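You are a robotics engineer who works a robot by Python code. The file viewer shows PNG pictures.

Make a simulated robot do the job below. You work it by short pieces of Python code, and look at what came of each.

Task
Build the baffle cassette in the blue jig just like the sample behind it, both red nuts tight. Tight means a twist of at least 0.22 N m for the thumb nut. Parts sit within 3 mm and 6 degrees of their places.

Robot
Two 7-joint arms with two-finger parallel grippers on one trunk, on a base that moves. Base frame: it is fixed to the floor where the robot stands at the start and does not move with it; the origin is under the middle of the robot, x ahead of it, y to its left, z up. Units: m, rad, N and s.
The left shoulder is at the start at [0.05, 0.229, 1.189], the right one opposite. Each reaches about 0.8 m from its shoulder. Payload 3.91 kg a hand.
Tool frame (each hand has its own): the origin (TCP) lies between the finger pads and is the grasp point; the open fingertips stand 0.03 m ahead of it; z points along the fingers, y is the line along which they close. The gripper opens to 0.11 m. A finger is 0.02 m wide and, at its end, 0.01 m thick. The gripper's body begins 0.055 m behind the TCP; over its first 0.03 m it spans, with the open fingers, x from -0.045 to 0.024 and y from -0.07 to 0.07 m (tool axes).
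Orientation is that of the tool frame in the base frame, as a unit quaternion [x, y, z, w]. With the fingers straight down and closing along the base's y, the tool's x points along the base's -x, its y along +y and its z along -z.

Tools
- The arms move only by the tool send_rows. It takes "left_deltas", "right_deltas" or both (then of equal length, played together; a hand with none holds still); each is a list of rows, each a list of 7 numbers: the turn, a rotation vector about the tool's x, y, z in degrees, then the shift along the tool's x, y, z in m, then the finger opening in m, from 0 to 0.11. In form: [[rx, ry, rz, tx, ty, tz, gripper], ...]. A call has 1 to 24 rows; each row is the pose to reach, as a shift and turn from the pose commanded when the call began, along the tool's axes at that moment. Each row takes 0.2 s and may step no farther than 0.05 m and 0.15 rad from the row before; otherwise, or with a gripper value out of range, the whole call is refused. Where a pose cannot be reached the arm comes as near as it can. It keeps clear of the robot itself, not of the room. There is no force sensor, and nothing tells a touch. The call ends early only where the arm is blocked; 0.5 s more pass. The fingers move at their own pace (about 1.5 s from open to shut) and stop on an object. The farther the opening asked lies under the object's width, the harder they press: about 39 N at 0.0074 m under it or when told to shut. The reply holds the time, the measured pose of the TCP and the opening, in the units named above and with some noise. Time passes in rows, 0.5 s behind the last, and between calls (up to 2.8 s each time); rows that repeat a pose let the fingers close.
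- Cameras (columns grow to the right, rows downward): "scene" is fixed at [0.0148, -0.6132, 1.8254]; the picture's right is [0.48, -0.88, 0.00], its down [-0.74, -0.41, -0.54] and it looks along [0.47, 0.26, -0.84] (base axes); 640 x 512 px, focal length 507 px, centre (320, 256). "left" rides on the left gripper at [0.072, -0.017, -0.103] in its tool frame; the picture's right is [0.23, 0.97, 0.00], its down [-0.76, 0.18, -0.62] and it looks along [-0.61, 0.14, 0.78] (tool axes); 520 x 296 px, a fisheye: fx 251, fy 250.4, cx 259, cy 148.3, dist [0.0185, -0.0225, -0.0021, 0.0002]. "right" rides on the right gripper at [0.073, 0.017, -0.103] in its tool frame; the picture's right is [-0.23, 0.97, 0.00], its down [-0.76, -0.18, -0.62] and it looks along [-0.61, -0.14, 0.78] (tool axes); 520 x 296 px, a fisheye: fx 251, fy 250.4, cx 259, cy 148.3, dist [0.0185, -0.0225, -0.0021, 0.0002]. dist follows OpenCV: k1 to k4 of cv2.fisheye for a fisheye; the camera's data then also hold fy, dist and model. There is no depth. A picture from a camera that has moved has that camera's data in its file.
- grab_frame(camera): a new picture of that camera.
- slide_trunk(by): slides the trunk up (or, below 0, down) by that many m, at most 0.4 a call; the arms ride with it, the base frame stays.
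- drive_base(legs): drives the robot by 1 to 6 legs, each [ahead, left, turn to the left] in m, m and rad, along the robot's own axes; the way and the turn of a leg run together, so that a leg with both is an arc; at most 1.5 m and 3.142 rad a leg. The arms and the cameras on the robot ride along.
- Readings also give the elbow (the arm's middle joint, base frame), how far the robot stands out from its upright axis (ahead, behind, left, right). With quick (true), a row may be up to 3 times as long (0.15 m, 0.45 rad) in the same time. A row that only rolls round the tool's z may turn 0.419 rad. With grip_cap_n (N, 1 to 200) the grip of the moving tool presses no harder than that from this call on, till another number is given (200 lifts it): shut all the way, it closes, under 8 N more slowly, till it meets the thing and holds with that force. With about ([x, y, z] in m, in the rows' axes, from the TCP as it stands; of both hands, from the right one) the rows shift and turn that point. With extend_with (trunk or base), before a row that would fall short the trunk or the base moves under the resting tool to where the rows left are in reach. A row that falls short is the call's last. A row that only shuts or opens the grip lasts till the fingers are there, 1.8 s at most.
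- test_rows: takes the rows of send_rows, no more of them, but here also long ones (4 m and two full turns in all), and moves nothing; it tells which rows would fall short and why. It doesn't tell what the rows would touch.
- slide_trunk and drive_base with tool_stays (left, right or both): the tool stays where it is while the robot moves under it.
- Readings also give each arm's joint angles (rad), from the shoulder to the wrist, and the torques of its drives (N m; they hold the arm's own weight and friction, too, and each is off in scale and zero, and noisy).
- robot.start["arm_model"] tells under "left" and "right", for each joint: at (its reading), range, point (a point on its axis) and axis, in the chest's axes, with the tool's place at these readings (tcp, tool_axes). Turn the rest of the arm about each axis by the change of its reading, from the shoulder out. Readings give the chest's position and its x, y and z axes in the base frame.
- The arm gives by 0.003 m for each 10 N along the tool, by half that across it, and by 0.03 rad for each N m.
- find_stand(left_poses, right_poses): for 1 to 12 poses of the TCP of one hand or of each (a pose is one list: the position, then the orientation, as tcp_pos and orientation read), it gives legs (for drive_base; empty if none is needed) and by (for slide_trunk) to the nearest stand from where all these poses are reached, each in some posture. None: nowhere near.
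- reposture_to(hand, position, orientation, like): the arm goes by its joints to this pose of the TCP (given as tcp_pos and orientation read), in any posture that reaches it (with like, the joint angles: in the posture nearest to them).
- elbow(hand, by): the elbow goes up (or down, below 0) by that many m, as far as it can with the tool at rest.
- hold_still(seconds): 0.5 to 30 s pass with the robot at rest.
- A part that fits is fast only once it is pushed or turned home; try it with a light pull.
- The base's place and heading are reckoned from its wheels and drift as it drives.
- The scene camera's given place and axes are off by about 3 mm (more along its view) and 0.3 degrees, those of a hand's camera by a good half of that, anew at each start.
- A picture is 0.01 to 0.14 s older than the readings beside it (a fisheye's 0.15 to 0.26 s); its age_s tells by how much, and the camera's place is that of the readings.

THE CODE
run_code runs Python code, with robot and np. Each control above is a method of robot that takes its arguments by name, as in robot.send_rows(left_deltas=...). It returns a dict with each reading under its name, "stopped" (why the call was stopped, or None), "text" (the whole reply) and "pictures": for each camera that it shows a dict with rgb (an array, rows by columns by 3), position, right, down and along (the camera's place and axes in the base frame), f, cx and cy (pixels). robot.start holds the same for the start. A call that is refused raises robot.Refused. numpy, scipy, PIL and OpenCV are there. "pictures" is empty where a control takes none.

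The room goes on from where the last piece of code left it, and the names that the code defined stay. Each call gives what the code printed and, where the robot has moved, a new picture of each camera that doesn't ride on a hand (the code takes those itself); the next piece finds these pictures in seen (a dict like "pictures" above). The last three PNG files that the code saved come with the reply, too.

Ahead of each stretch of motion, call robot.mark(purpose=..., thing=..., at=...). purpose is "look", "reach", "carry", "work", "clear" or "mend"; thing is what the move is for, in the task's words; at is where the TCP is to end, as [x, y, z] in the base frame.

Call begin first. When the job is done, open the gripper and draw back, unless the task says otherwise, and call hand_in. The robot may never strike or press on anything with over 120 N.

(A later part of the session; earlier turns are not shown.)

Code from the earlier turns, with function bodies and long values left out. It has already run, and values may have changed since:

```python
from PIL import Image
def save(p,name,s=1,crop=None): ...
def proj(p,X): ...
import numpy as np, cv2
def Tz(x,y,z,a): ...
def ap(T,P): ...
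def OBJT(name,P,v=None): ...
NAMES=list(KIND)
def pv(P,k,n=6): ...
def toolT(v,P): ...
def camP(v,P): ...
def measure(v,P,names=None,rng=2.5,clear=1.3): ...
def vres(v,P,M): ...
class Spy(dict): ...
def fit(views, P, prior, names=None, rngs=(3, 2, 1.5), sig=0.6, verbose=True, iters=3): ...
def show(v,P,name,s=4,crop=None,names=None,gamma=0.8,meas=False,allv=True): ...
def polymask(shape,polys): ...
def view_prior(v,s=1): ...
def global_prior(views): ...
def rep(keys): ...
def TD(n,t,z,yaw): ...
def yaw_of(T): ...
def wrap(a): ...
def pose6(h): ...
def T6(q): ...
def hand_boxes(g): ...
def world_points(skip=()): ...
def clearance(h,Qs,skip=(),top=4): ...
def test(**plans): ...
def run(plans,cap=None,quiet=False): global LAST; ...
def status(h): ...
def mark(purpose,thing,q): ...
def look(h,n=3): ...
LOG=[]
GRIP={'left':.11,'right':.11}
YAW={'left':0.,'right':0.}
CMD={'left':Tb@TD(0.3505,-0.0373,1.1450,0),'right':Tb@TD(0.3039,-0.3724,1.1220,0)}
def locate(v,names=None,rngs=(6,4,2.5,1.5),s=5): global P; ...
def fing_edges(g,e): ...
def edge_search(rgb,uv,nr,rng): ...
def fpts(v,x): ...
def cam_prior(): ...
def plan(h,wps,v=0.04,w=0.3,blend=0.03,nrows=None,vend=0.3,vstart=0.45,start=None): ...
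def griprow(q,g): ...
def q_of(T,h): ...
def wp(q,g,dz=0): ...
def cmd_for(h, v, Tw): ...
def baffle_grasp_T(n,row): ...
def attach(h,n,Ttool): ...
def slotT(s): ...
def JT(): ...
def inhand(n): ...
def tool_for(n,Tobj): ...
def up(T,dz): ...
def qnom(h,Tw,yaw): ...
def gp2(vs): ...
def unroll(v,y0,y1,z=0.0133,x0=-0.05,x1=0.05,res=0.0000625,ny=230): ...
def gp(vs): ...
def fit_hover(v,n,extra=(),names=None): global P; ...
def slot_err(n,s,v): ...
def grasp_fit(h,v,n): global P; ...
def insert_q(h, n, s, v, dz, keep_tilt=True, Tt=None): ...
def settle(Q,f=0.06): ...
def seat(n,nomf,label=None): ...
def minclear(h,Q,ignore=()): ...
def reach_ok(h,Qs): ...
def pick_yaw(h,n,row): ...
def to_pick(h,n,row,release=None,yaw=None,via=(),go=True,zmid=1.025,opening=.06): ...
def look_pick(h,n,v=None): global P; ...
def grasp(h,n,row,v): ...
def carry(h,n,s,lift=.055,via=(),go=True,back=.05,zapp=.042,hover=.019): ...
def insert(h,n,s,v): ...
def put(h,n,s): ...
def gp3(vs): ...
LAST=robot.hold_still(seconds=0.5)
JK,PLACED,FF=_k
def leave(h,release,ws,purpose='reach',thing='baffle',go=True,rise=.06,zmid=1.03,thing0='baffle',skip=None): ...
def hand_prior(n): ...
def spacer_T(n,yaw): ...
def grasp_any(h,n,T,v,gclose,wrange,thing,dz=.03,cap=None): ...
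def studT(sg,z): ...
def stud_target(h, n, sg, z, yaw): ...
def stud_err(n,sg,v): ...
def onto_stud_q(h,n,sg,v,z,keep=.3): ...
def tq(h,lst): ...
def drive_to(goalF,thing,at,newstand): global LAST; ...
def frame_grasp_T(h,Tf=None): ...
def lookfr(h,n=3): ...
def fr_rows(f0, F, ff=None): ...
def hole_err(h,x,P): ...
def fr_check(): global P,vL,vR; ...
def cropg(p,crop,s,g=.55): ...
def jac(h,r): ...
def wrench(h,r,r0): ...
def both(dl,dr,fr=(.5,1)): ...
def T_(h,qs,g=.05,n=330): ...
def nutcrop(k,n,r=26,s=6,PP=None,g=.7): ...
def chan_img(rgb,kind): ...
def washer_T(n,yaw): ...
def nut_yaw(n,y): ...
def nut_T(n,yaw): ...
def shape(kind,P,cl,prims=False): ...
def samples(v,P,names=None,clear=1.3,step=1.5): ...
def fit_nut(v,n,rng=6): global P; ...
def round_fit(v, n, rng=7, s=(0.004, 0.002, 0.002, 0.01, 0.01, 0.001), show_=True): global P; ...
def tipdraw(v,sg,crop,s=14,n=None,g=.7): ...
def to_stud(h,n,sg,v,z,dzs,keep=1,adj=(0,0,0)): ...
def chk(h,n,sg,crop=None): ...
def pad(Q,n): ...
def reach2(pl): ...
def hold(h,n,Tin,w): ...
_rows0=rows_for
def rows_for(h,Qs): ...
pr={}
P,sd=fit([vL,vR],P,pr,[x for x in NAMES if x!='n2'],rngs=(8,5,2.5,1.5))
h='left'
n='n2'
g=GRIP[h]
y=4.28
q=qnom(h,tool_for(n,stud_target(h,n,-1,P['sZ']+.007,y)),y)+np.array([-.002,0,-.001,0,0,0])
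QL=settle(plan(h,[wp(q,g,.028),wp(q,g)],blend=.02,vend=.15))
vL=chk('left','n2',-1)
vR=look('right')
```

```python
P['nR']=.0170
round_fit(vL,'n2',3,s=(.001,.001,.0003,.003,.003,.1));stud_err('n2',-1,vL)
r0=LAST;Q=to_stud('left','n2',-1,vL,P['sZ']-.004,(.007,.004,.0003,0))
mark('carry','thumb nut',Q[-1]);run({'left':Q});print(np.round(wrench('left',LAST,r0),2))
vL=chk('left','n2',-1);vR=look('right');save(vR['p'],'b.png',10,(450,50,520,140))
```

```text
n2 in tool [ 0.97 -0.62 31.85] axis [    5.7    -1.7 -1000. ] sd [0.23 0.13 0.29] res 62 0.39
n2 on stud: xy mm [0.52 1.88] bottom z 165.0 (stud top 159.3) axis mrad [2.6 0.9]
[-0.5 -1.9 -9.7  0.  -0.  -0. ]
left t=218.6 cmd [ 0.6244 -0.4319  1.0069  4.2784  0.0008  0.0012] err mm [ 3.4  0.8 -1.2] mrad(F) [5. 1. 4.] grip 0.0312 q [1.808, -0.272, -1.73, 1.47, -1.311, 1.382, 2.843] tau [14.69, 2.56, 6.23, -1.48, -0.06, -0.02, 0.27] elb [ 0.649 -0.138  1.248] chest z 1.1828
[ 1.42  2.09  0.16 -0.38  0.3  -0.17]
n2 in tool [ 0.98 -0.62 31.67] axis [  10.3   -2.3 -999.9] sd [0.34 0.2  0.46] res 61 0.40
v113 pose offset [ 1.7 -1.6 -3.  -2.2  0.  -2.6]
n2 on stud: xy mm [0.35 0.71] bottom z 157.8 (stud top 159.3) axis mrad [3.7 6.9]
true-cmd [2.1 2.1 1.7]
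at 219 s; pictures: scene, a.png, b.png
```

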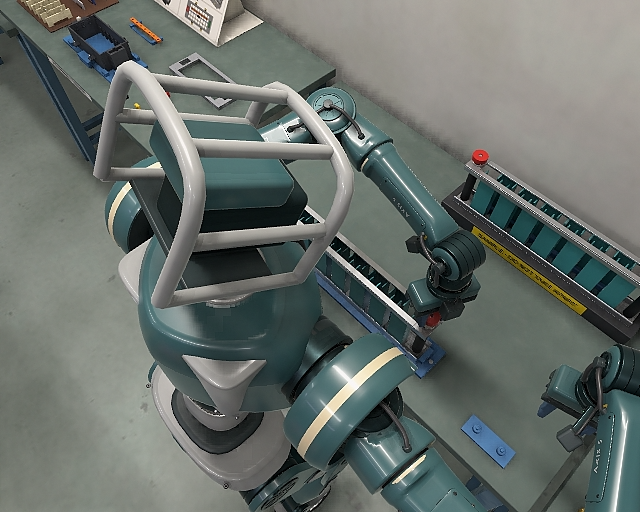

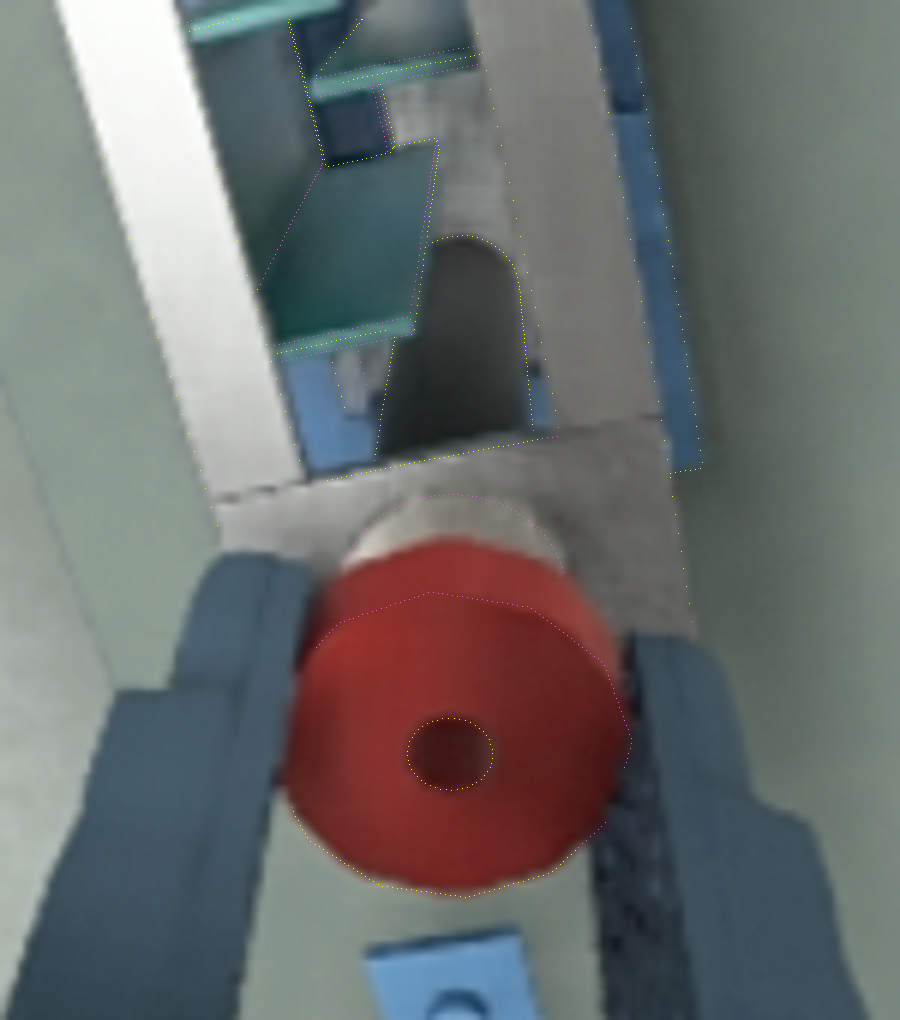

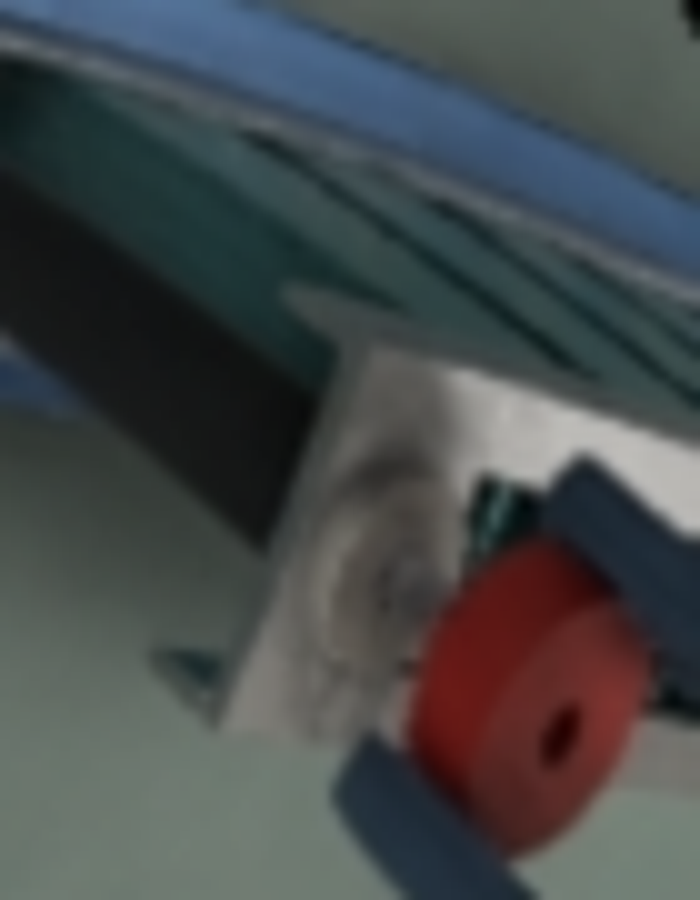

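```python
def nut_pose(views,n,sg,z0,a0=None,show_='b.png',rng=5):
    # the nut as a free body near its stud, from these (already located) views
    Pa=dict(P);key='N_'
    for i in range(6):Pa[key+str(i)]=0.
    Pa[key+'2']=z0;xs=[]
    for x in views:
        x=dict(x);x['where']=dict(x['where']);x['where'][n]=('jig',key,studT(sg,0.));x['skip']=();xs.append(x)
    if a0 is not None: Pa[key+'5']=a0
    pr={key+'0':(0,.002),key+'1':(0,.002),key+'2':(z0,.005),key+'5':(Pa[key+'5'],.1)}
    Pa,sd=fit(xs,Pa,pr,[n],rngs=(rng,3,2,1.3),verbose=False);e=pv(Pa,key)*1e3
    print(n,'xy',np.round(e[:2],2),'bottom z %.2f +- %.2f'%(e[2],sd[key+'2']*1e3),'gap to washer %.1f'%(e[2]-(P['frZ']+P['wH'])*1e3),[len(vres(x,Pa,measure(x,Pa,[n],1.3))) for x in xs])
    if show_:
        ims=[]
        for x in xs:
            uv=proj(camP(x,Pa),ap(OBJT(n,Pa,x),[0,0,.008])).astype(int);ims.append(show(x,Pa,None,8,(uv[0]-42,uv[1]-42,uv[0]+42,uv[1]+42),gamma=.6))
        Image.fromarray(np.concatenate(ims,1)).save(show_)
    return e
def sidelook(h,n):
    v=look(h,4);locate(v,[x for x in NAMES if x!=n],(4,2.5,1.5),2);return v
vR=sidelook('right','n2');nut_pose([vL,vR],'n2',-1,.157,show_=None)
r0=LAST;q=pose6('left')+[-.0003,-.0005,-.005,0,0,0];Q=np.array([np.r_[q+[0,0,dz,0,0,0],GRIP['left']] for dz in(.002,.0002,0)])
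mark('work','thumb nut',q);run({'left':Q});print(np.round(wrench('left',LAST,r0),2))
vL=chk('left','n2',-1);vR=sidelook('right','n2');nut_pose([vL,vR],'n2',-1,.153)
```

```text
v115 pose offset [-0.2  1.7 -0.4 -1.4 -0.7 -1.1]
n2 xy [0.28 0.35] bottom z 157.04 +- 0.23 gap to washer 15.5 [61, 25]
left t=219.5 cmd [ 0.6241 -0.4324  1.0019  4.2784  0.0008  0.0012] err mm [ 2.4 -0.  -1.5] mrad(F) [8. 1. 4.] grip 0.0312 q [1.799, -0.278, -1.74, 1.47, -1.319, 1.374, 2.847] tau [15.39, 3.25, 6.41, -1.77, -0.04, -0.07, 0.12] elb [ 0.649 -0.139  1.245] chest z 1.1828
[-1.24 -1.07 -1.42  0.23 -0.27  0.15]
n2 in tool [ 1.23 -0.57 31.52] axis [  14.4   -2.8 -999.9] sd [0.34 0.19 0.46] res 63 0.39
v116 pose offset [ 2.  -1.4 -0.5 -2.1 -1.7 -1.6]
n2 on stud: xy mm [0.21 0.35] bottom z 150.3 (stud top 159.3) axis mrad [4.9 9.6]
true-cmd [ 2.2  2.  -0.9]
v117 pose offset [ 0.   1.1 -0.8 -2.1 -0.6 -1. ]
n2 xy [0.23 0.25] bottom z 150.02 +- 0.22 gap to washer 8.5 [60, 33]
at 220 s; pictures: scene, a.png, b.png
```

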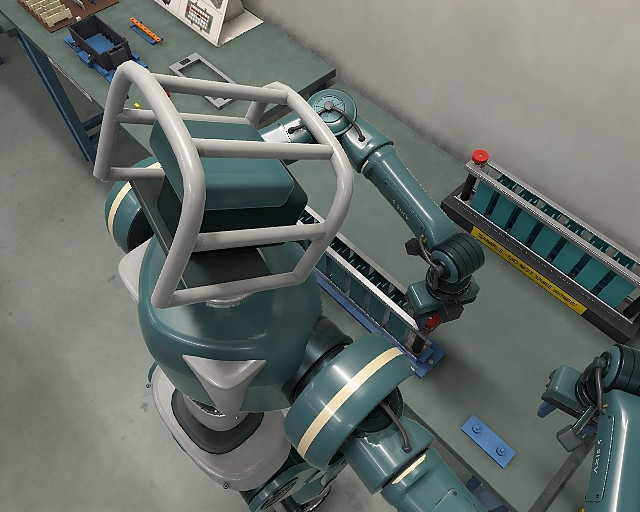

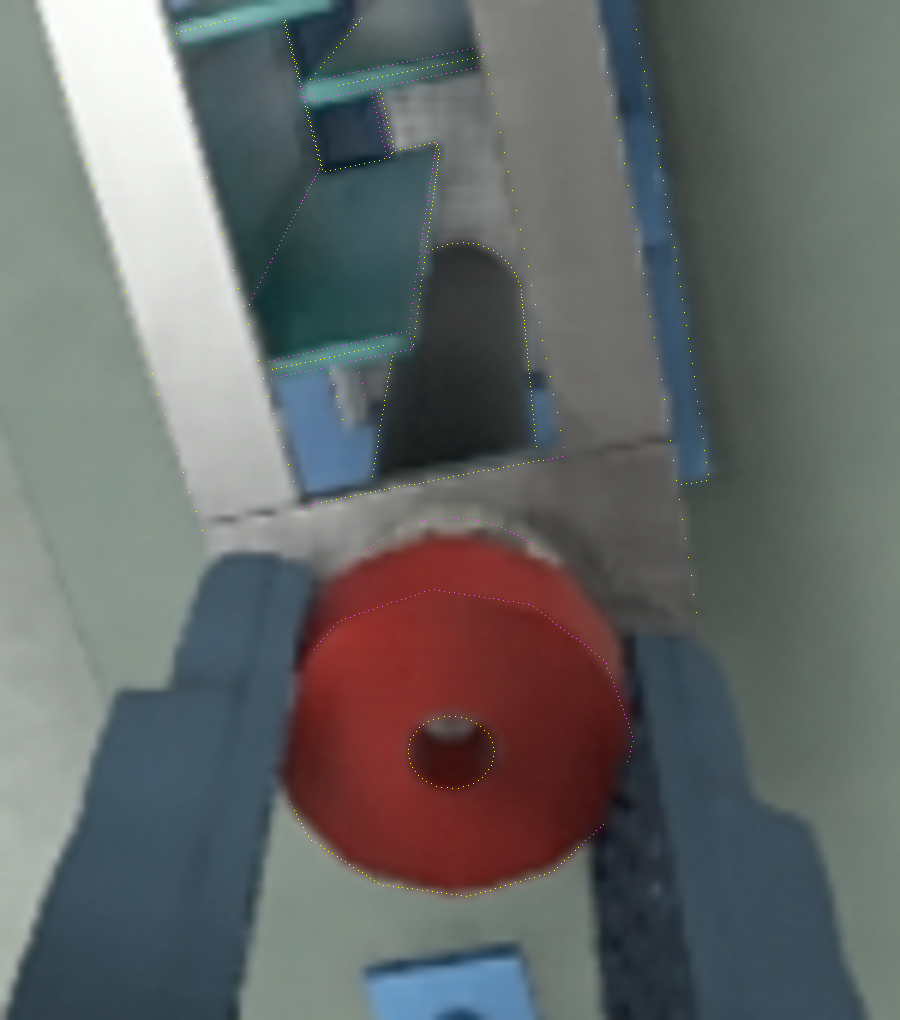

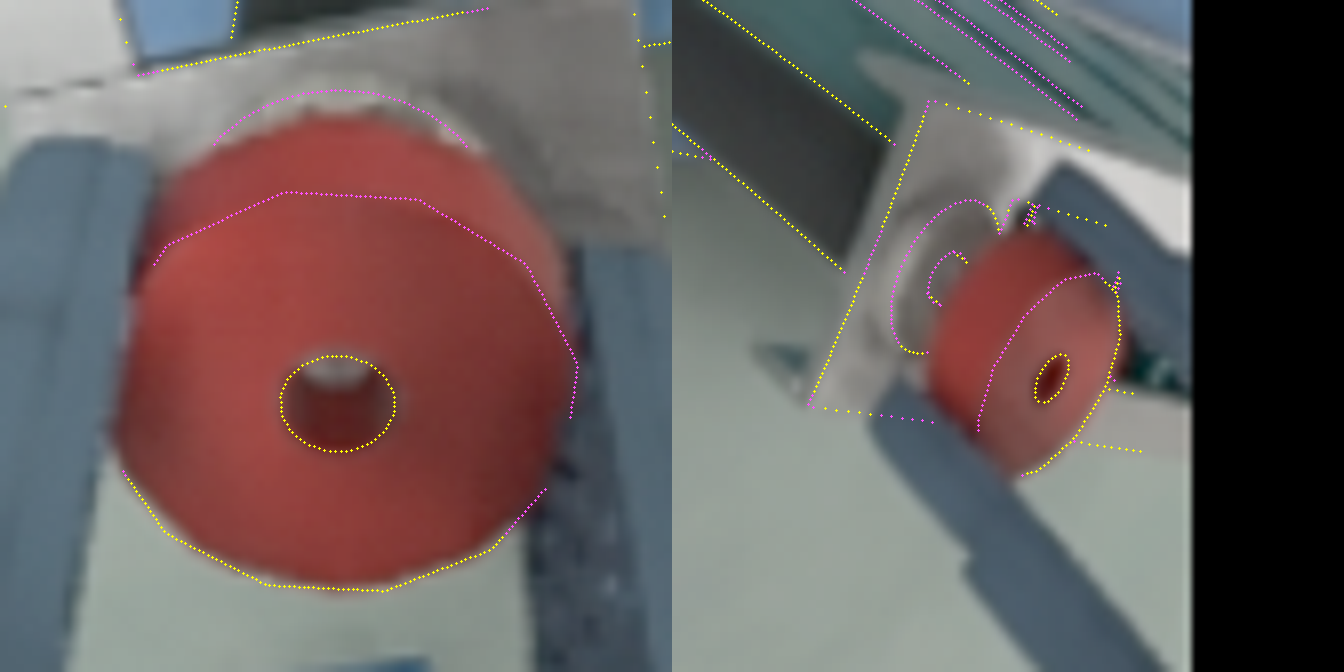

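```python
r0=LAST;q=pose6('left')+[-.0001,-.0002,-.0065,0,0,0];Q=np.array([np.r_[q+[0,0,dz,0,0,0],GRIP['left']] for dz in(.003,.0002,0)])
mark('work','thumb nut',q);run({'left':Q});print(np.round(wrench('left',LAST,r0),2))
vL=chk('left','n2',-1);vR=sidelook('right','n2');nut_pose([vL,vR],'n2',-1,.145)
```

```text
left t=220.3 cmd [ 0.624  -0.4326  0.9954  4.2784  0.0008  0.0012] err mm [2.5 0.2 5. ] mrad(F) [5. 1. 4.] grip 0.031 q [1.799, -0.278, -1.742, 1.468, -1.319, 1.372, 2.845] tau [9.38, 2.08, 3.49, -0.71, -0.25, -0.31, 0.14] elb [ 0.649 -0.139  1.245] chest z 1.1841
[ 0.4   0.76 14.23  0.19  0.12 -0.01]
n2 in tool [ 1.32 -0.62 31.27] axis [  20.2   -3.5 -999.8] sd [0.35 0.2  0.46] res 63 0.38
v118 pose offset [ 2.2 -1.9  0.5 -3.8  1.5 -0.5]
n2 on stud: xy mm [-0.07  0.83] bottom z 149.5 (stud top 159.3) axis mrad [ 3.2 14.9]
true-cmd [1.9 2.6 4.5]
v119 pose offset [ 0.2  1.9 -1.3 -3.3 -0.4 -0.6]
n2 xy [-0.    0.76] bottom z 148.42 +- 0.20 gap to washer 6.9 [64, 30]
at 220 s; pictures: scene, a.png, b.png
```

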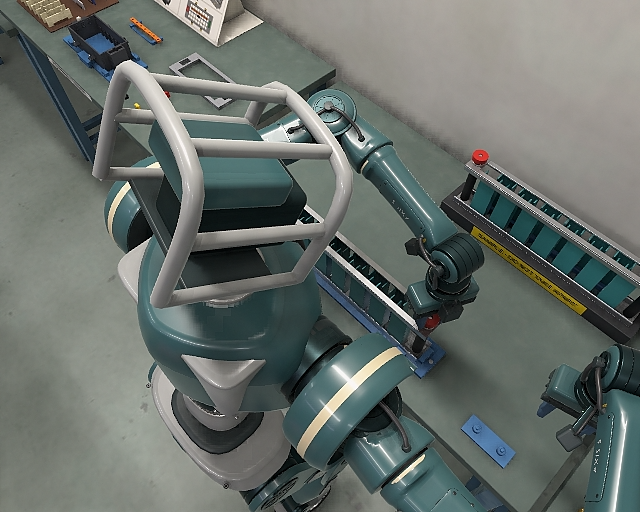

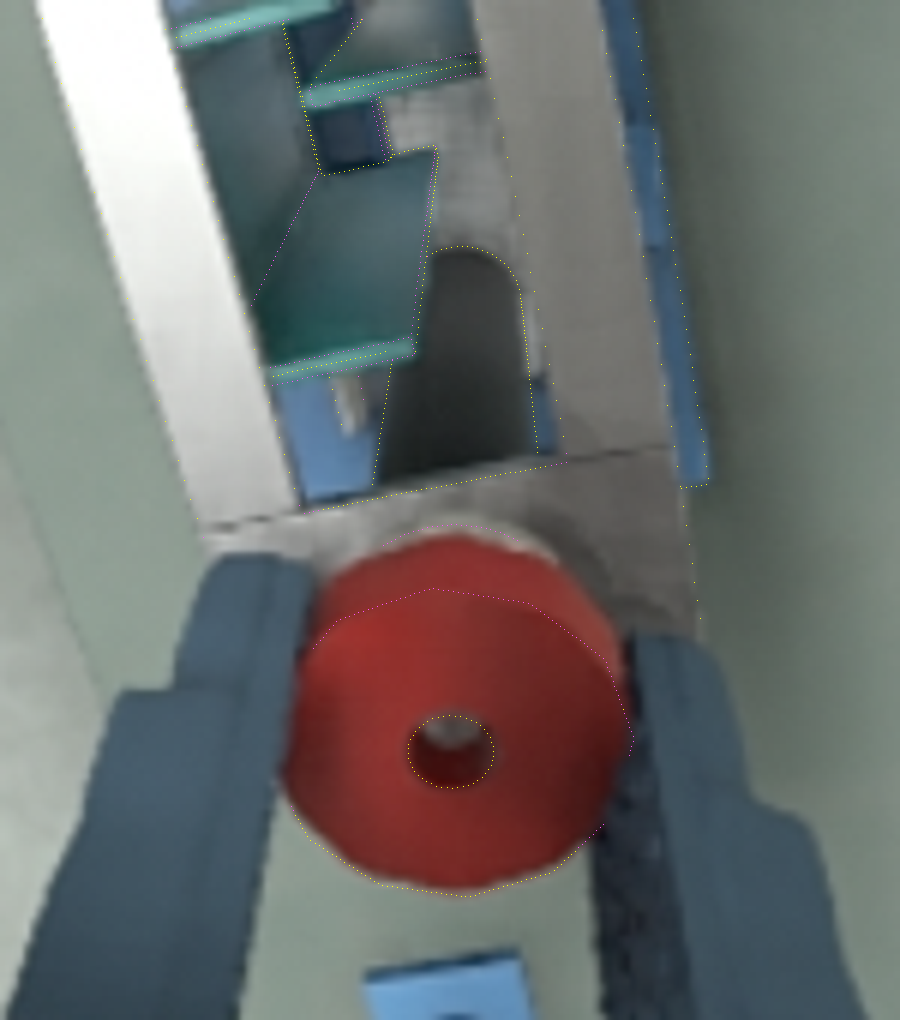

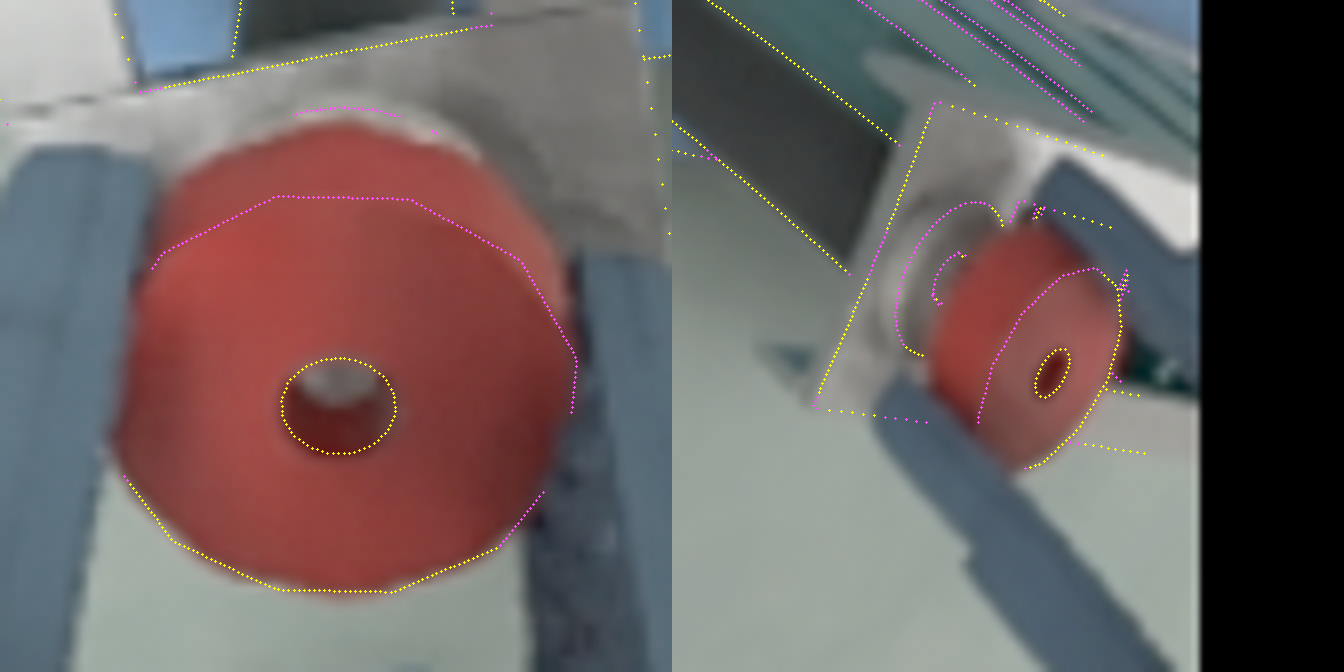

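```python
def rollrows(h,ang,g=None,step=.41,dz=0):
    q=pose6(h);n=int(np.ceil(abs(ang)/step));g=GRIP[h] if g is None else g
    return np.array([np.r_[q+[0,0,dz*(k+1)/n,0,0,0],g] for k in range(n)]),n
def spin(pl,cap=None,quiet=False):
    # pl: hand -> list of (cumulated roll in rad, clockwise from above; opening): rows that only roll round the tool's z
    global LAST
    n=max(len(x) for x in pl.values());kw={}
    for h,x in pl.items():
        x=list(x)+[x[-1]]*(n-len(x));kw[h+'_deltas']=[[0,0,float(np.degrees(a)),0,0,0,float(g)] for a,g in x]
    if cap: kw['grip_cap_n']=cap
    r=robot.send_rows(**kw);LAST=r;LOG.append({k:x for k,x in r.items() if k!='pictures'})
    if r['stopped']: print('STOPPED',r['stopped'],r['text']);raise RuntimeError(r['stopped'])
    for h,x in pl.items():
        a,g=x[-1];CMD[h]=CMD[h]@Tz(0,0,0,a);YAW[h]-=a;GRIP[h]=g
        if not quiet: status(h)
    return r
def ramp(a,g,a0=0,step=.415):
    n=int(np.ceil(abs(a-a0)/step));return [(a0+(a-a0)*(k+1)/n,g) for k in range(n)]
r00=LOG[-2];mark('work','thumb nut',pose6('left'))
spin({'left':ramp(2.05,.027)});print(np.round(wrench('left',LAST,r00),2))
vL=look('left');locate(vL,[x for x in NAMES if x!='n2'],(5,3,2,1.3),3);vR=sidelook('right','n2');nut_pose([vL,vR],'n2',-1,.148)
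show(vL,P,'a.png',2)
```

```text
left t=221.7 cmd [ 0.624  -0.4326  0.9954  2.2284  0.0008  0.0012] err mm [4.2 2.5 3.7] mrad(F) [ 6. -1. 13.] grip 0.0308 q [1.703, -0.264, -1.662, 1.475, -1.428, 1.464, 0.826] tau [10.4, 1.01, 4.96, -1.32, -0.12, -0.86, 0.02] elb [ 0.654 -0.136  1.219] chest z 1.1839
[ 0.63  6.13 10.81 -0.31 -0.05  0.1 ]
v120 pose offset [-2.  -0.2 -0.7 -1.3 -2.2  3.3]
v121 pose offset [ 0.3  1.9 -1.2 -3.2 -0.3 -1. ]
n2 xy [ 0.36 -0.29] bottom z 148.58 +- 0.40 gap to washer 7.1 [50, 17]
at 222 s; pictures: scene, b.png, a.png
```

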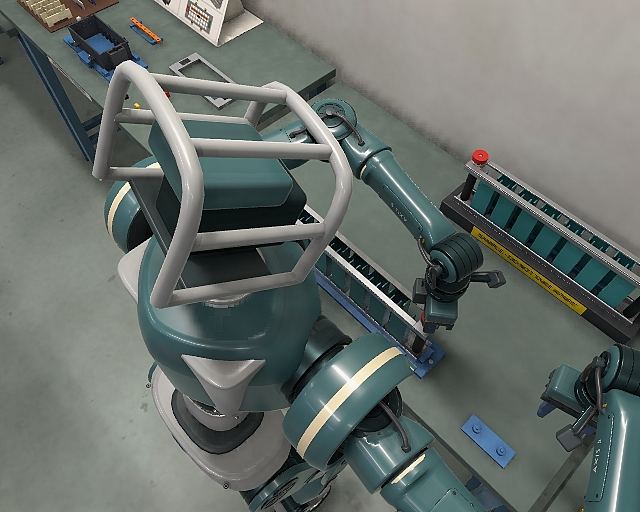

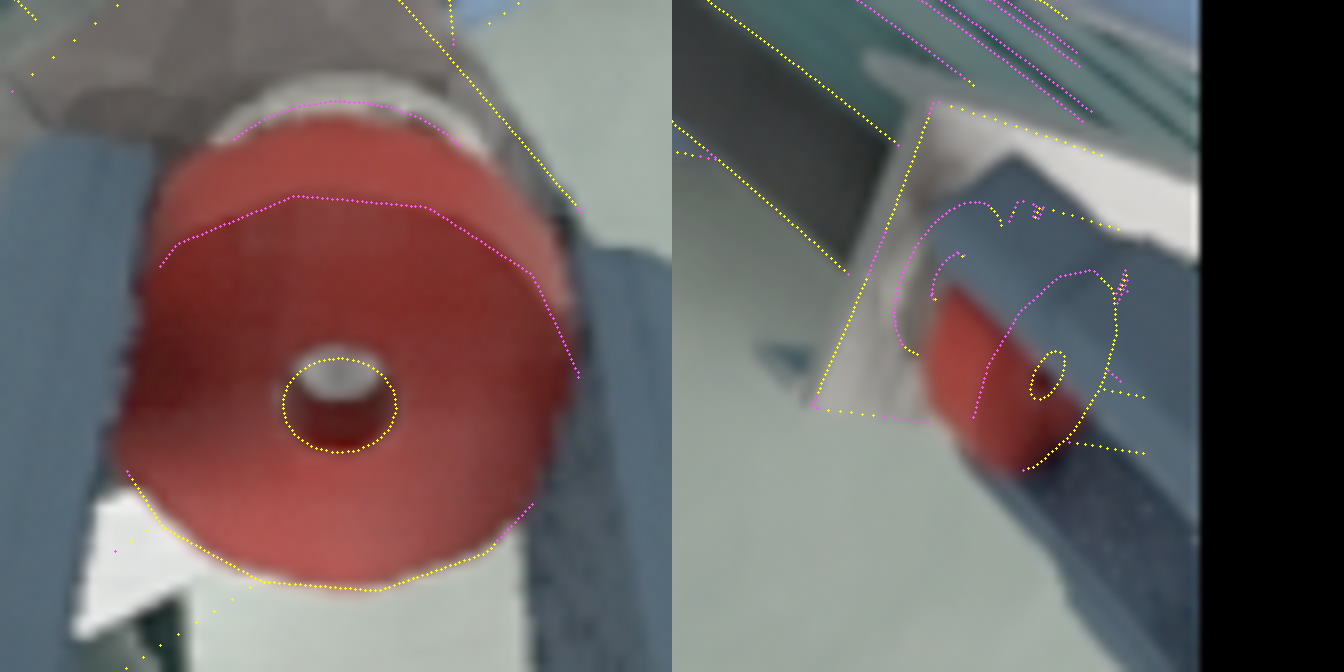

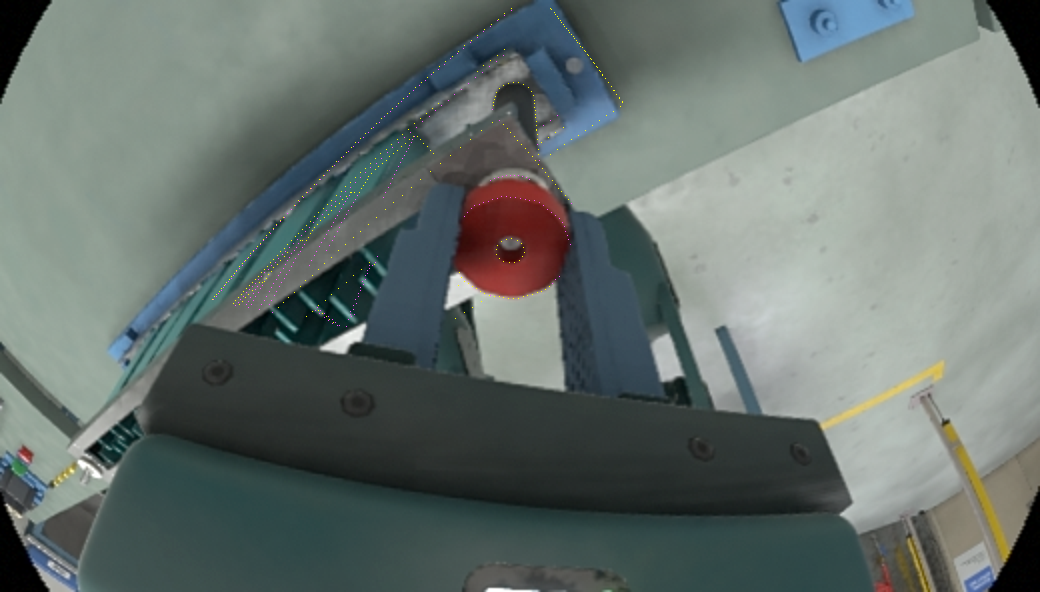

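```python
spin({'left':ramp(3.55,.027)+[(3.56,.027)]});print(np.round(wrench('left',LAST,r00),2))
vL=look('left');locate(vL,[x for x in NAMES if x!='n2'],(6,4,2,1.3),3);vR=sidelook('right','n2');nut_pose([vL,vR],'n2',-1,.147)
show(vL,P,'a.png',2)
```

```text
left t=224.0 cmd [ 0.624  -0.4326  0.9954 -1.3316  0.0008  0.0012] err mm [ 2.9 -0.2  3.4] mrad(F) [ 5.  0. 16.] grip 0.0308 q [1.623, -0.262, -1.597, 1.47, -1.515, 1.543, -2.726] tau [11.59, -0.07, 4.96, -0.63, 0.23, -0.39, 0.03] elb [ 0.657 -0.137  1.2  ] chest z 1.1839
[ 3.7   6.19  8.03 -0.87  0.31  0.09]
v122 pose offset [  3.4  -0.    1.2  -5.1  -9.7 -36.2]
v123 pose offset [ 0.2  2.2 -1.1 -2.9 -0.1 -1.2]
n2 xy [-1.36  0.95] bottom z 147.23 +- 0.24 gap to washer 5.7 [64, 25]
at 224 s; pictures: scene, b.png, a.png
```

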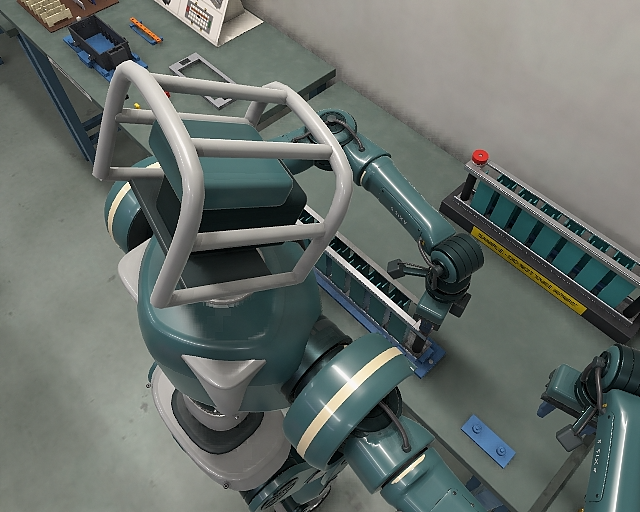

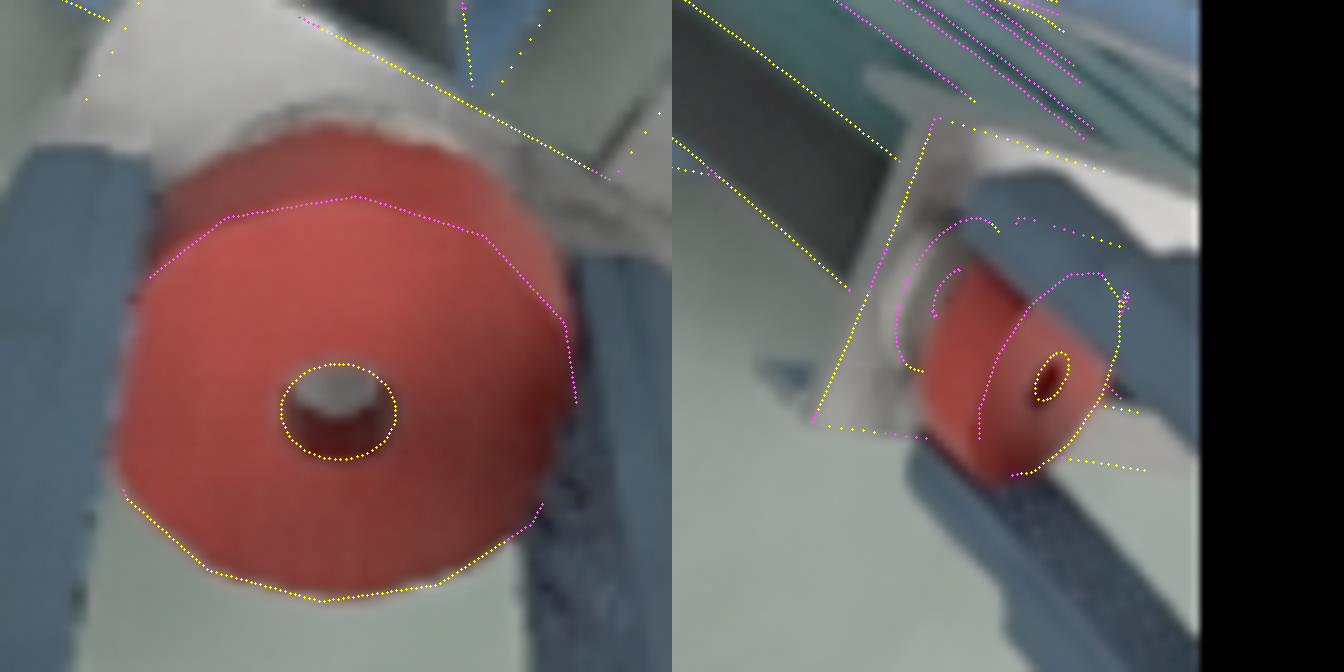

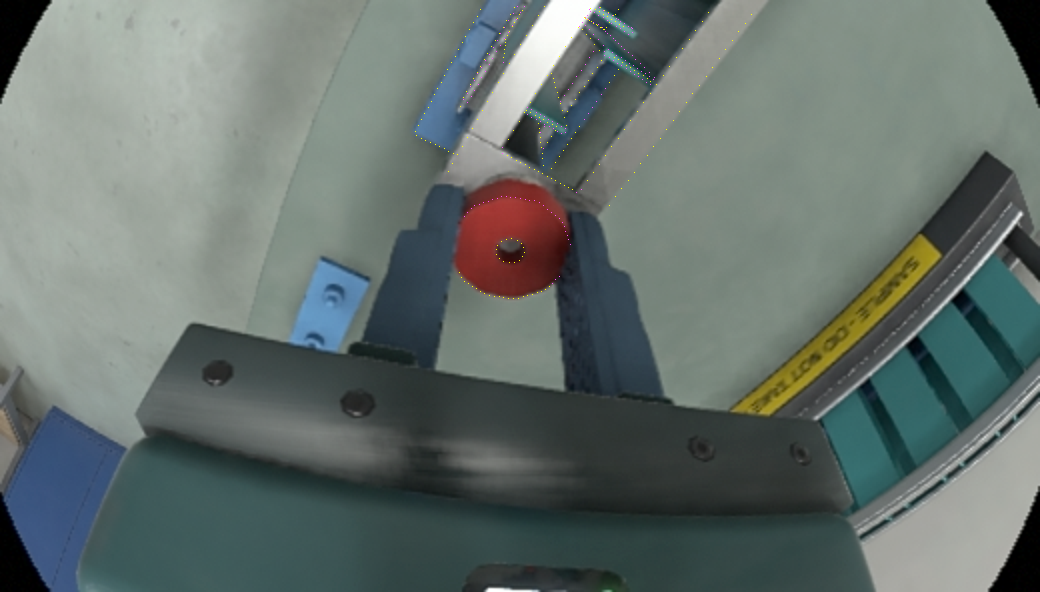

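```python
P['n2z']=.1473
seat('n2',studT(-1,lambda P:P['n2z']),'nutR')
h='left';q0=np.r_[pose6(h),GRIP[h]];pre=griprow(q0,.046)
y1=nut_yaw('n1',2.55);qL=qnom(h,up(nut_T('n1',y1),.042),y1)
QL=settle(plan(h,[wp(q0,.046,.05),(.66,-.15,1.05,.35,.056),(.64,.11,1.04,1.75,.056),(qL[0],qL[1],.95,y1-.03,.056),wp(qL,.056)],start=pre[-1],blend=.03,vend=.2));print(len(QL),minclear(h,QL,[('finger','n2')]))
h='right';yr=.72;qR=qnom(h,JT()@TD(0,-P['sY'],P['n2z']+P['nH']+.03+.012,yr-P['Ja']),yr)
QR=settle(plan(h,[wp(qR,.046,.014),wp(qR,.046)],blend=.02,v=.025,vend=.2));print(len(QR),minclear(h,QR))
QR=np.r_[np.repeat([np.r_[pose6(h),GRIP[h]]],len(QL)-len(QR)-3,0),QR]
print(np.round(QL[:,:4],3),np.round(QR[-1],3));reach2({'left':QL,'right':QR})
```

```text
30 [('finger', 'studs', 10.0, 0), ('finger', 'w1', 10.8, 0), ('finger', 'fr', 14.8, 0)]
14 [('finger', 'n2', 13.4, 13), ('finger', 'studs', 25.4, 13), ('finger', 'w1', 36.3, 13)]
[[ 0.624 -0.433  1.013 -1.332]
 [ 0.626 -0.418  1.043 -1.245]
 [ 0.629 -0.393  1.046 -1.098]
 [ 0.632 -0.369  1.046 -0.951]
 [ 0.635 -0.344  1.047 -0.805]
 [ 0.638 -0.319  1.047 -0.658]
 [ 0.642 -0.295  1.048 -0.511]
 [ 0.645 -0.27   1.048 -0.364]
 [ 0.648 -0.245  1.048 -0.218]
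 [ 0.651 -0.221  1.049 -0.071]
 [ 0.654 -0.196  1.049  0.076]
 [ 0.657 -0.171  1.05   0.223]
 [ 0.659 -0.146  1.05   0.369]
 [ 0.658 -0.119  1.049  0.516]
 [ 0.656 -0.092  1.048  0.663]
 [ 0.653 -0.065  1.047  0.81 ]
 [ 0.651 -0.037  1.046  0.957]
 [ 0.649 -0.01   1.045  1.103]
 [ 0.647  0.017  1.044  1.25 ]
 [ 0.645  0.044  1.043  1.397]
 [ 0.643  0.072  1.041  1.544]
 [ 0.64   0.099  1.039  1.69 ]
 [ 0.632  0.13   1.026  1.837]
 [ 0.62   0.161  1.005  1.978]
 [ 0.608  0.192  0.983  2.118]
 [ 0.596  0.224  0.962  2.258]
 [ 0.59   0.241  0.928  2.347]
 [ 0.589  0.241  0.902  2.361]
 [ 0.589  0.241  0.894  2.365]
 [ 0.589  0.241  0.894  2.365]] [ 0.627 -0.429  1.026  0.718  0.     0.     0.046]
every row is in reach
at 224 s; pictures: scene
```

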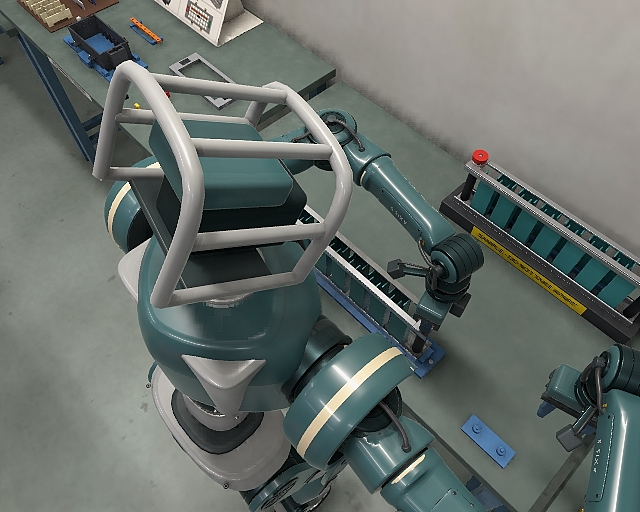

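```python
mark('clear','thumb nut',q0);run({'left':pre},quiet=True)
mark('reach','thumb nut',qL);run({'left':QL,'right':QR})
vL=look('left');vR=look('right');locate(vR,[x for x in NAMES if x!='n2'],(5,3,2,1.3),3);print(np.round((toolT(vR,P)[:3,3]-vR['cmd'][:3,3])*1e3,1))
e=nut_pose([vR],'n2',-1,.147);show(vL,P,'a.png',2)
```

```text
left t=231.3 cmd [0.5894 0.2413 0.8936 2.3651 0.     0.    ] err mm [-3.  -0.2 -0.1] mrad(F) [2. 1. 3.] grip 0.056 q [1.559, 1.833, -1.888, 1.981, -1.707, 1.271, -0.6] tau [3.51, 1.22, 6.01, 0.29, -0.09, 0.01, 0.17] elb [0.302 0.271 1.175] chest z 1.1826
right t=231.3 cmd [ 0.627  -0.4289  1.0256  0.7184  0.      0.    ] err mm [0.2 1.2 2.3] mrad(F) [4. 0. 1.] grip 0.0461 q [1.464, 0.878, -1.314, 2.335, -1.499, 1.738, -2.41] tau [9.95, 0.32, 4.45, -0.05, 0.05, -0.01, 0.01] elb [ 0.572 -0.721  1.162] chest z 1.1826
v125 pose offset [-2.2  1.3  1.3 -2.   1.8 -0.3]
[0.3 3.6 1.5]
n2 xy [-0.85 -0.42] bottom z 149.54 +- 1.15 gap to washer 8.0 [75]
at 231 s; pictures: scene, b.png, a.png
```

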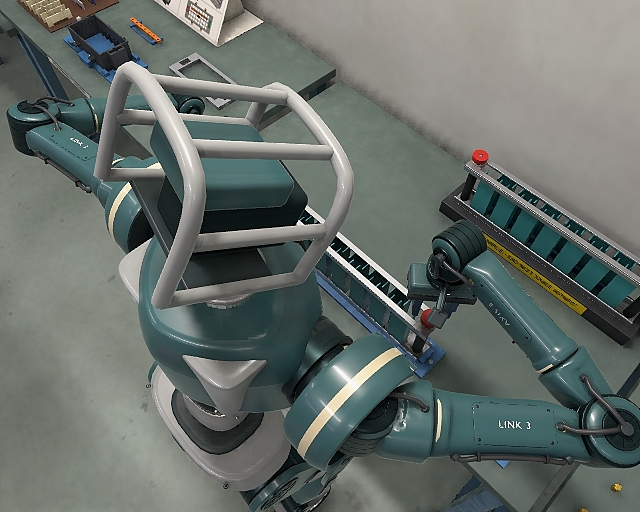

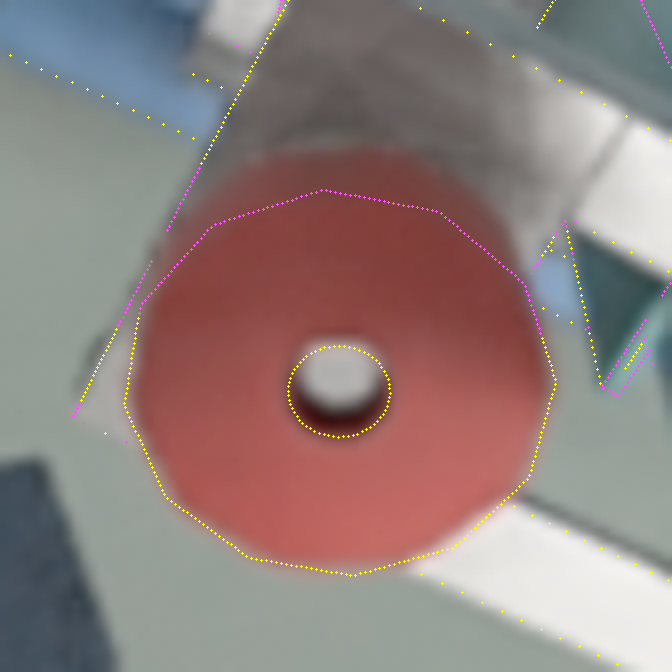

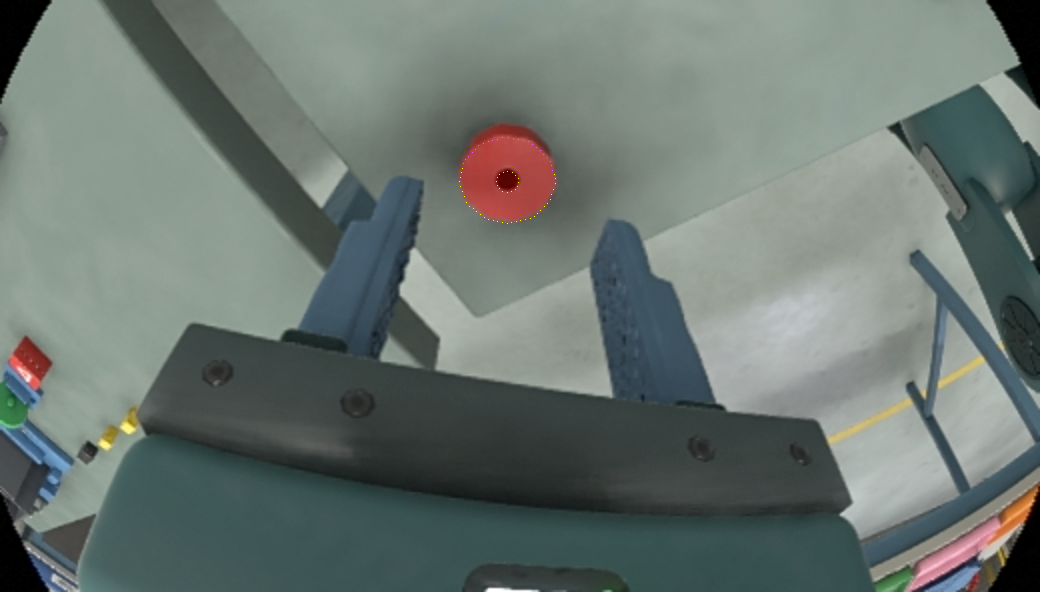

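```python
fit_nut(vL,'n1',4)
h='left';qn=cmd_for(h,vL,nut_T('n1',y1));qn[4:6]=np.clip(qn[4:6]*.5,-.006,.006);g=GRIP[h];print(np.round((qn-pose6(h))*1e3,1))
Q=plan(h,[wp(qn,g,.022),wp(qn,g)],v=.02,blend=.01,nrows=4);print(minclear(h,Q));QL=np.r_[Q,griprow(Q,.027)]
h='right';yr=1.12;q=cmd_for(h,vR,JT()@TD(0,-P['sY'],.1445+.03,yr-P['Ja']));q[4:6]=np.clip(q[4:6]*.5,-.006,.006);print(np.round((q-pose6(h))*1e3,1))
Q=plan(h,[wp(q,.046,.014),wp(q,.046)],v=.02,blend=.008,nrows=4);print(minclear(h,Q));n_=max(len(Q),len(QL)-1);QR=pad(Q,n_+1);QL=np.r_[pad(QL[:-1],n_),QL[-1:]]
assert reach2({'left':QL,'right':QR})
mark('reach','thumb nut',qn);run({'left':QL,'right':QR})
vL=look('left',4);vR=look('right',4);locate(vR,[x for x in NAMES if x!='n2'],(5,3,2,1.3),3);print(np.round((toolT(vR,P)[:3,3]-vR['cmd'][:3,3])*1e3,1))
e=nut_pose([vR],'n2',-1,.147);print('tool vs stud',np.round((np.linalg.inv(JT()@Tz(0,-P['sY'],0,0))@toolT(vR,P))[:3,2:]*1e3,1).T)
hold('left','n1',np.linalg.inv(TD(0,0,.032,0))@Tz(0,0,0,np.pi/12),.0325)
round_fit(vL,'n1',s=(.003,.002,.0006,.005,.005,.1));show(vL,P,'a.png',9,(210,75,300,165),names=['n1'],gamma=.5)
```

```text
0.273 59 [ 0.5884  0.2402 -0.0446] [-0.1  0.   1.1  0.   0.1 -0. ]
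0.345 58 [0.5882 0.2403 0.1189] [-0.1  0.   0.7  0.   0.1 -0. ]
0.295 58 [0.5883 0.2402 0.3171] [-0.1  0.   1.   0.   0.1  0. ]
0.264 59 [0.5884 0.2402 0.4043] [-0.1  0.   1.1 -0.   0.1  0. ]
[  4.   -0.1 -41.3  -4.5  -2.2  -0.9]
[('finger', 'n1', 7.0, 3), ('body', 'n1', 71.0, 3), ('cam', 'n1', 106.1, 3)]
[ -1.3  -3.9 -33.5 396.8  -2.7  -0.8]
[('finger', 'n2', 4.6, 2), ('finger', 'fr', 5.5, 4), ('finger', 'w1', 8.9, 4)]
every row is in reach
left t=233.8 cmd [ 0.5934  0.2411  0.8523  2.3607 -0.0022 -0.0009] err mm [-4.  -0.2  2.4] mrad(F) [5. 2. 7.] grip 0.031 q [1.496, 1.759, -1.972, 1.92, -1.735, 1.122, -0.574] tau [4.57, 1.7, 5.92, 0.23, -0.04, 0.03, 0.17] elb [0.322 0.274 1.179] chest z 1.1826
right t=233.8 cmd [ 0.6257 -0.4329  0.9921  1.1152 -0.0027 -0.0008] err mm [0.3 2.  2.4] mrad(F) [ 8.  0. -1.] grip 0.0461 q [1.379, 0.904, -1.356, 2.349, -1.609, 1.693, -2.829] tau [9.63, 0.27, 4.47, 0.43, 0.0, 0.01, 0.0] elb [ 0.568 -0.725  1.148] chest z 1.1826
v127 pose offset [-2.2  0.5  0.7 -2.  -1.   2.3]
[0.3 3.5 2. ]
n2 xy [-1.15 -1.77] bottom z 150.38 +- 0.67 gap to washer 8.9 [62]
tool vs stud [[   -1.9     7.2 -1000. ]
 [    0.     -0.1   175. ]]
n1 in tool [ 0.38 -0.73 32.26] axis [   -1.4    -0.4 -1000. ] sd [0.39 0.16 0.51] res 67 0.19
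at 234 s; pictures: scene, b.png, a.png
```

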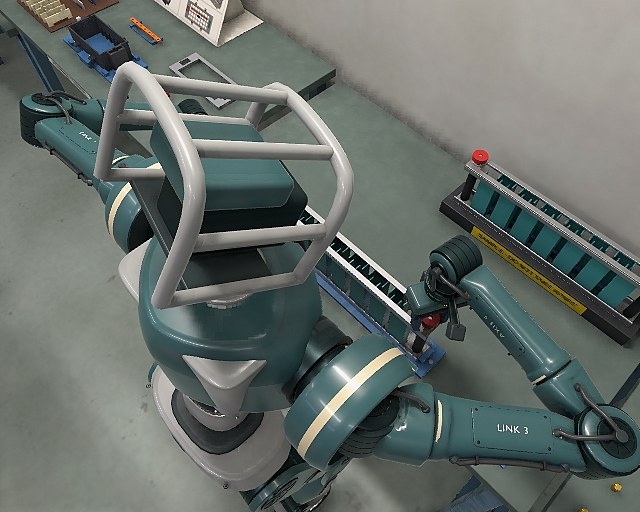

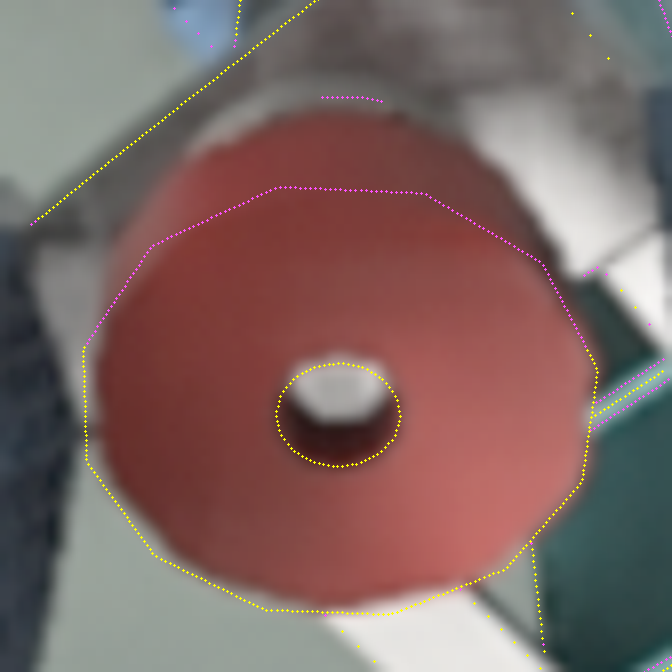

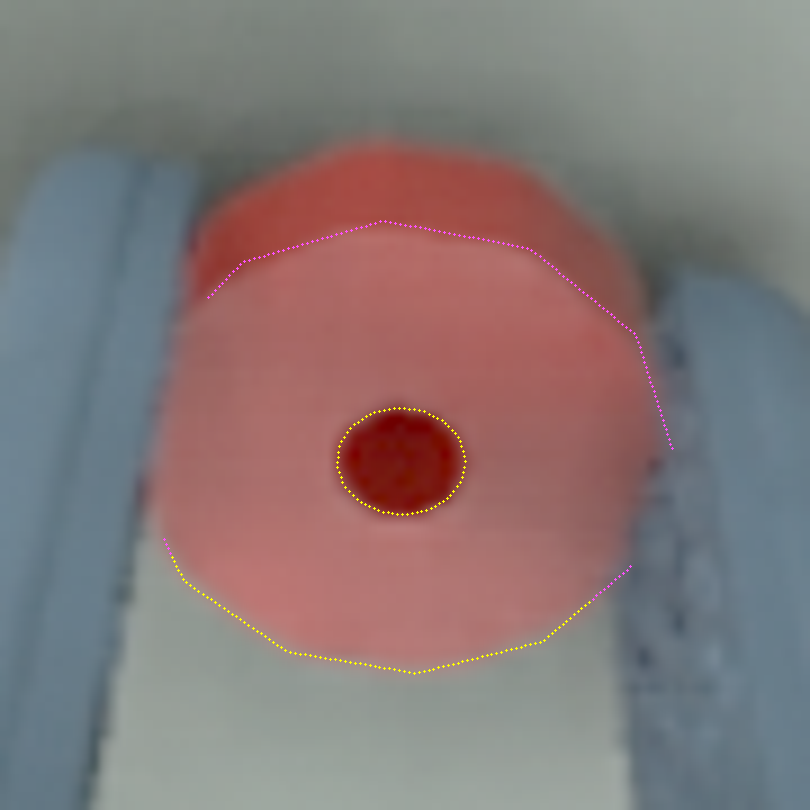

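```python
h='left';n='n1';g=GRIP[h];y=4.82;q0l=pose6(h)
q=qnom(h,tool_for(n,stud_target(h,n,1,P['sZ']+.006,y)),y)+np.array([0,0,-.0005,0,0,0])
QL=settle(plan(h,[wp(q0l,g,.035),(.615,.085,q[2]+.028,4.15,g),(q[0],q[1],q[2]+.028,q[3]-.08,g,q[4],q[5]),wp(q,g)],blend=.025,vend=.15));print(len(QL),minclear(h,QL));assert reach2({h:QL})
mark('carry','thumb nut',q);run({h:QL})
def chkn(h,n,sg):
    v=look(h,4);round_fit(v,n,3,s=(.001,.001,.0002,.002,.002,.1))
    locate(v,[x for x in NAMES if x!=n],(5,3,2,1.3),3);stud_err(n,sg,v);print('true-cmd',np.round((toolT(v,P)[:3,3]-v['cmd'][:3,3])*1e3,1))
    show(v,P,'a.png',6,(180,0,330,170));return v
vL=chkn('left','n1',1)
```

```text
21 [('held', 'studs', 5.5, 20), ('finger', 'studs', 12.6, 20), ('held', 'w2', 23.3, 20)]
every row is in reach
left t=238.2 cmd [ 0.6271  0.0007  1.0161  4.8184 -0.0015  0.0003] err mm [0.9 0.2 2.9] mrad(F) [6. 4. 5.] grip 0.031 q [1.772, 1.276, -1.696, 2.365, -1.482, 1.581, 2.772] tau [9.4, 0.34, 5.59, -1.06, 0.04, 0.07, 0.11] elb [0.469 0.255 1.205] chest z 1.186
n1 in tool [ 0.37 -0.74 32.25] axis [   -1.4    -0.5 -1000. ] sd [0.17 0.12 0.2 ] res 54 0.26
v128 pose offset [ 0.8 -0.4 -0.5 -3.1 -1.2 -1.9]
n1 on stud: xy mm [0.21 0.88] bottom z 167.7 (stud top 159.3) axis mrad [-0.  -4.6]
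true-cmd [-1.5  0.4  2.9]
at 238 s; pictures: scene, a.png
```

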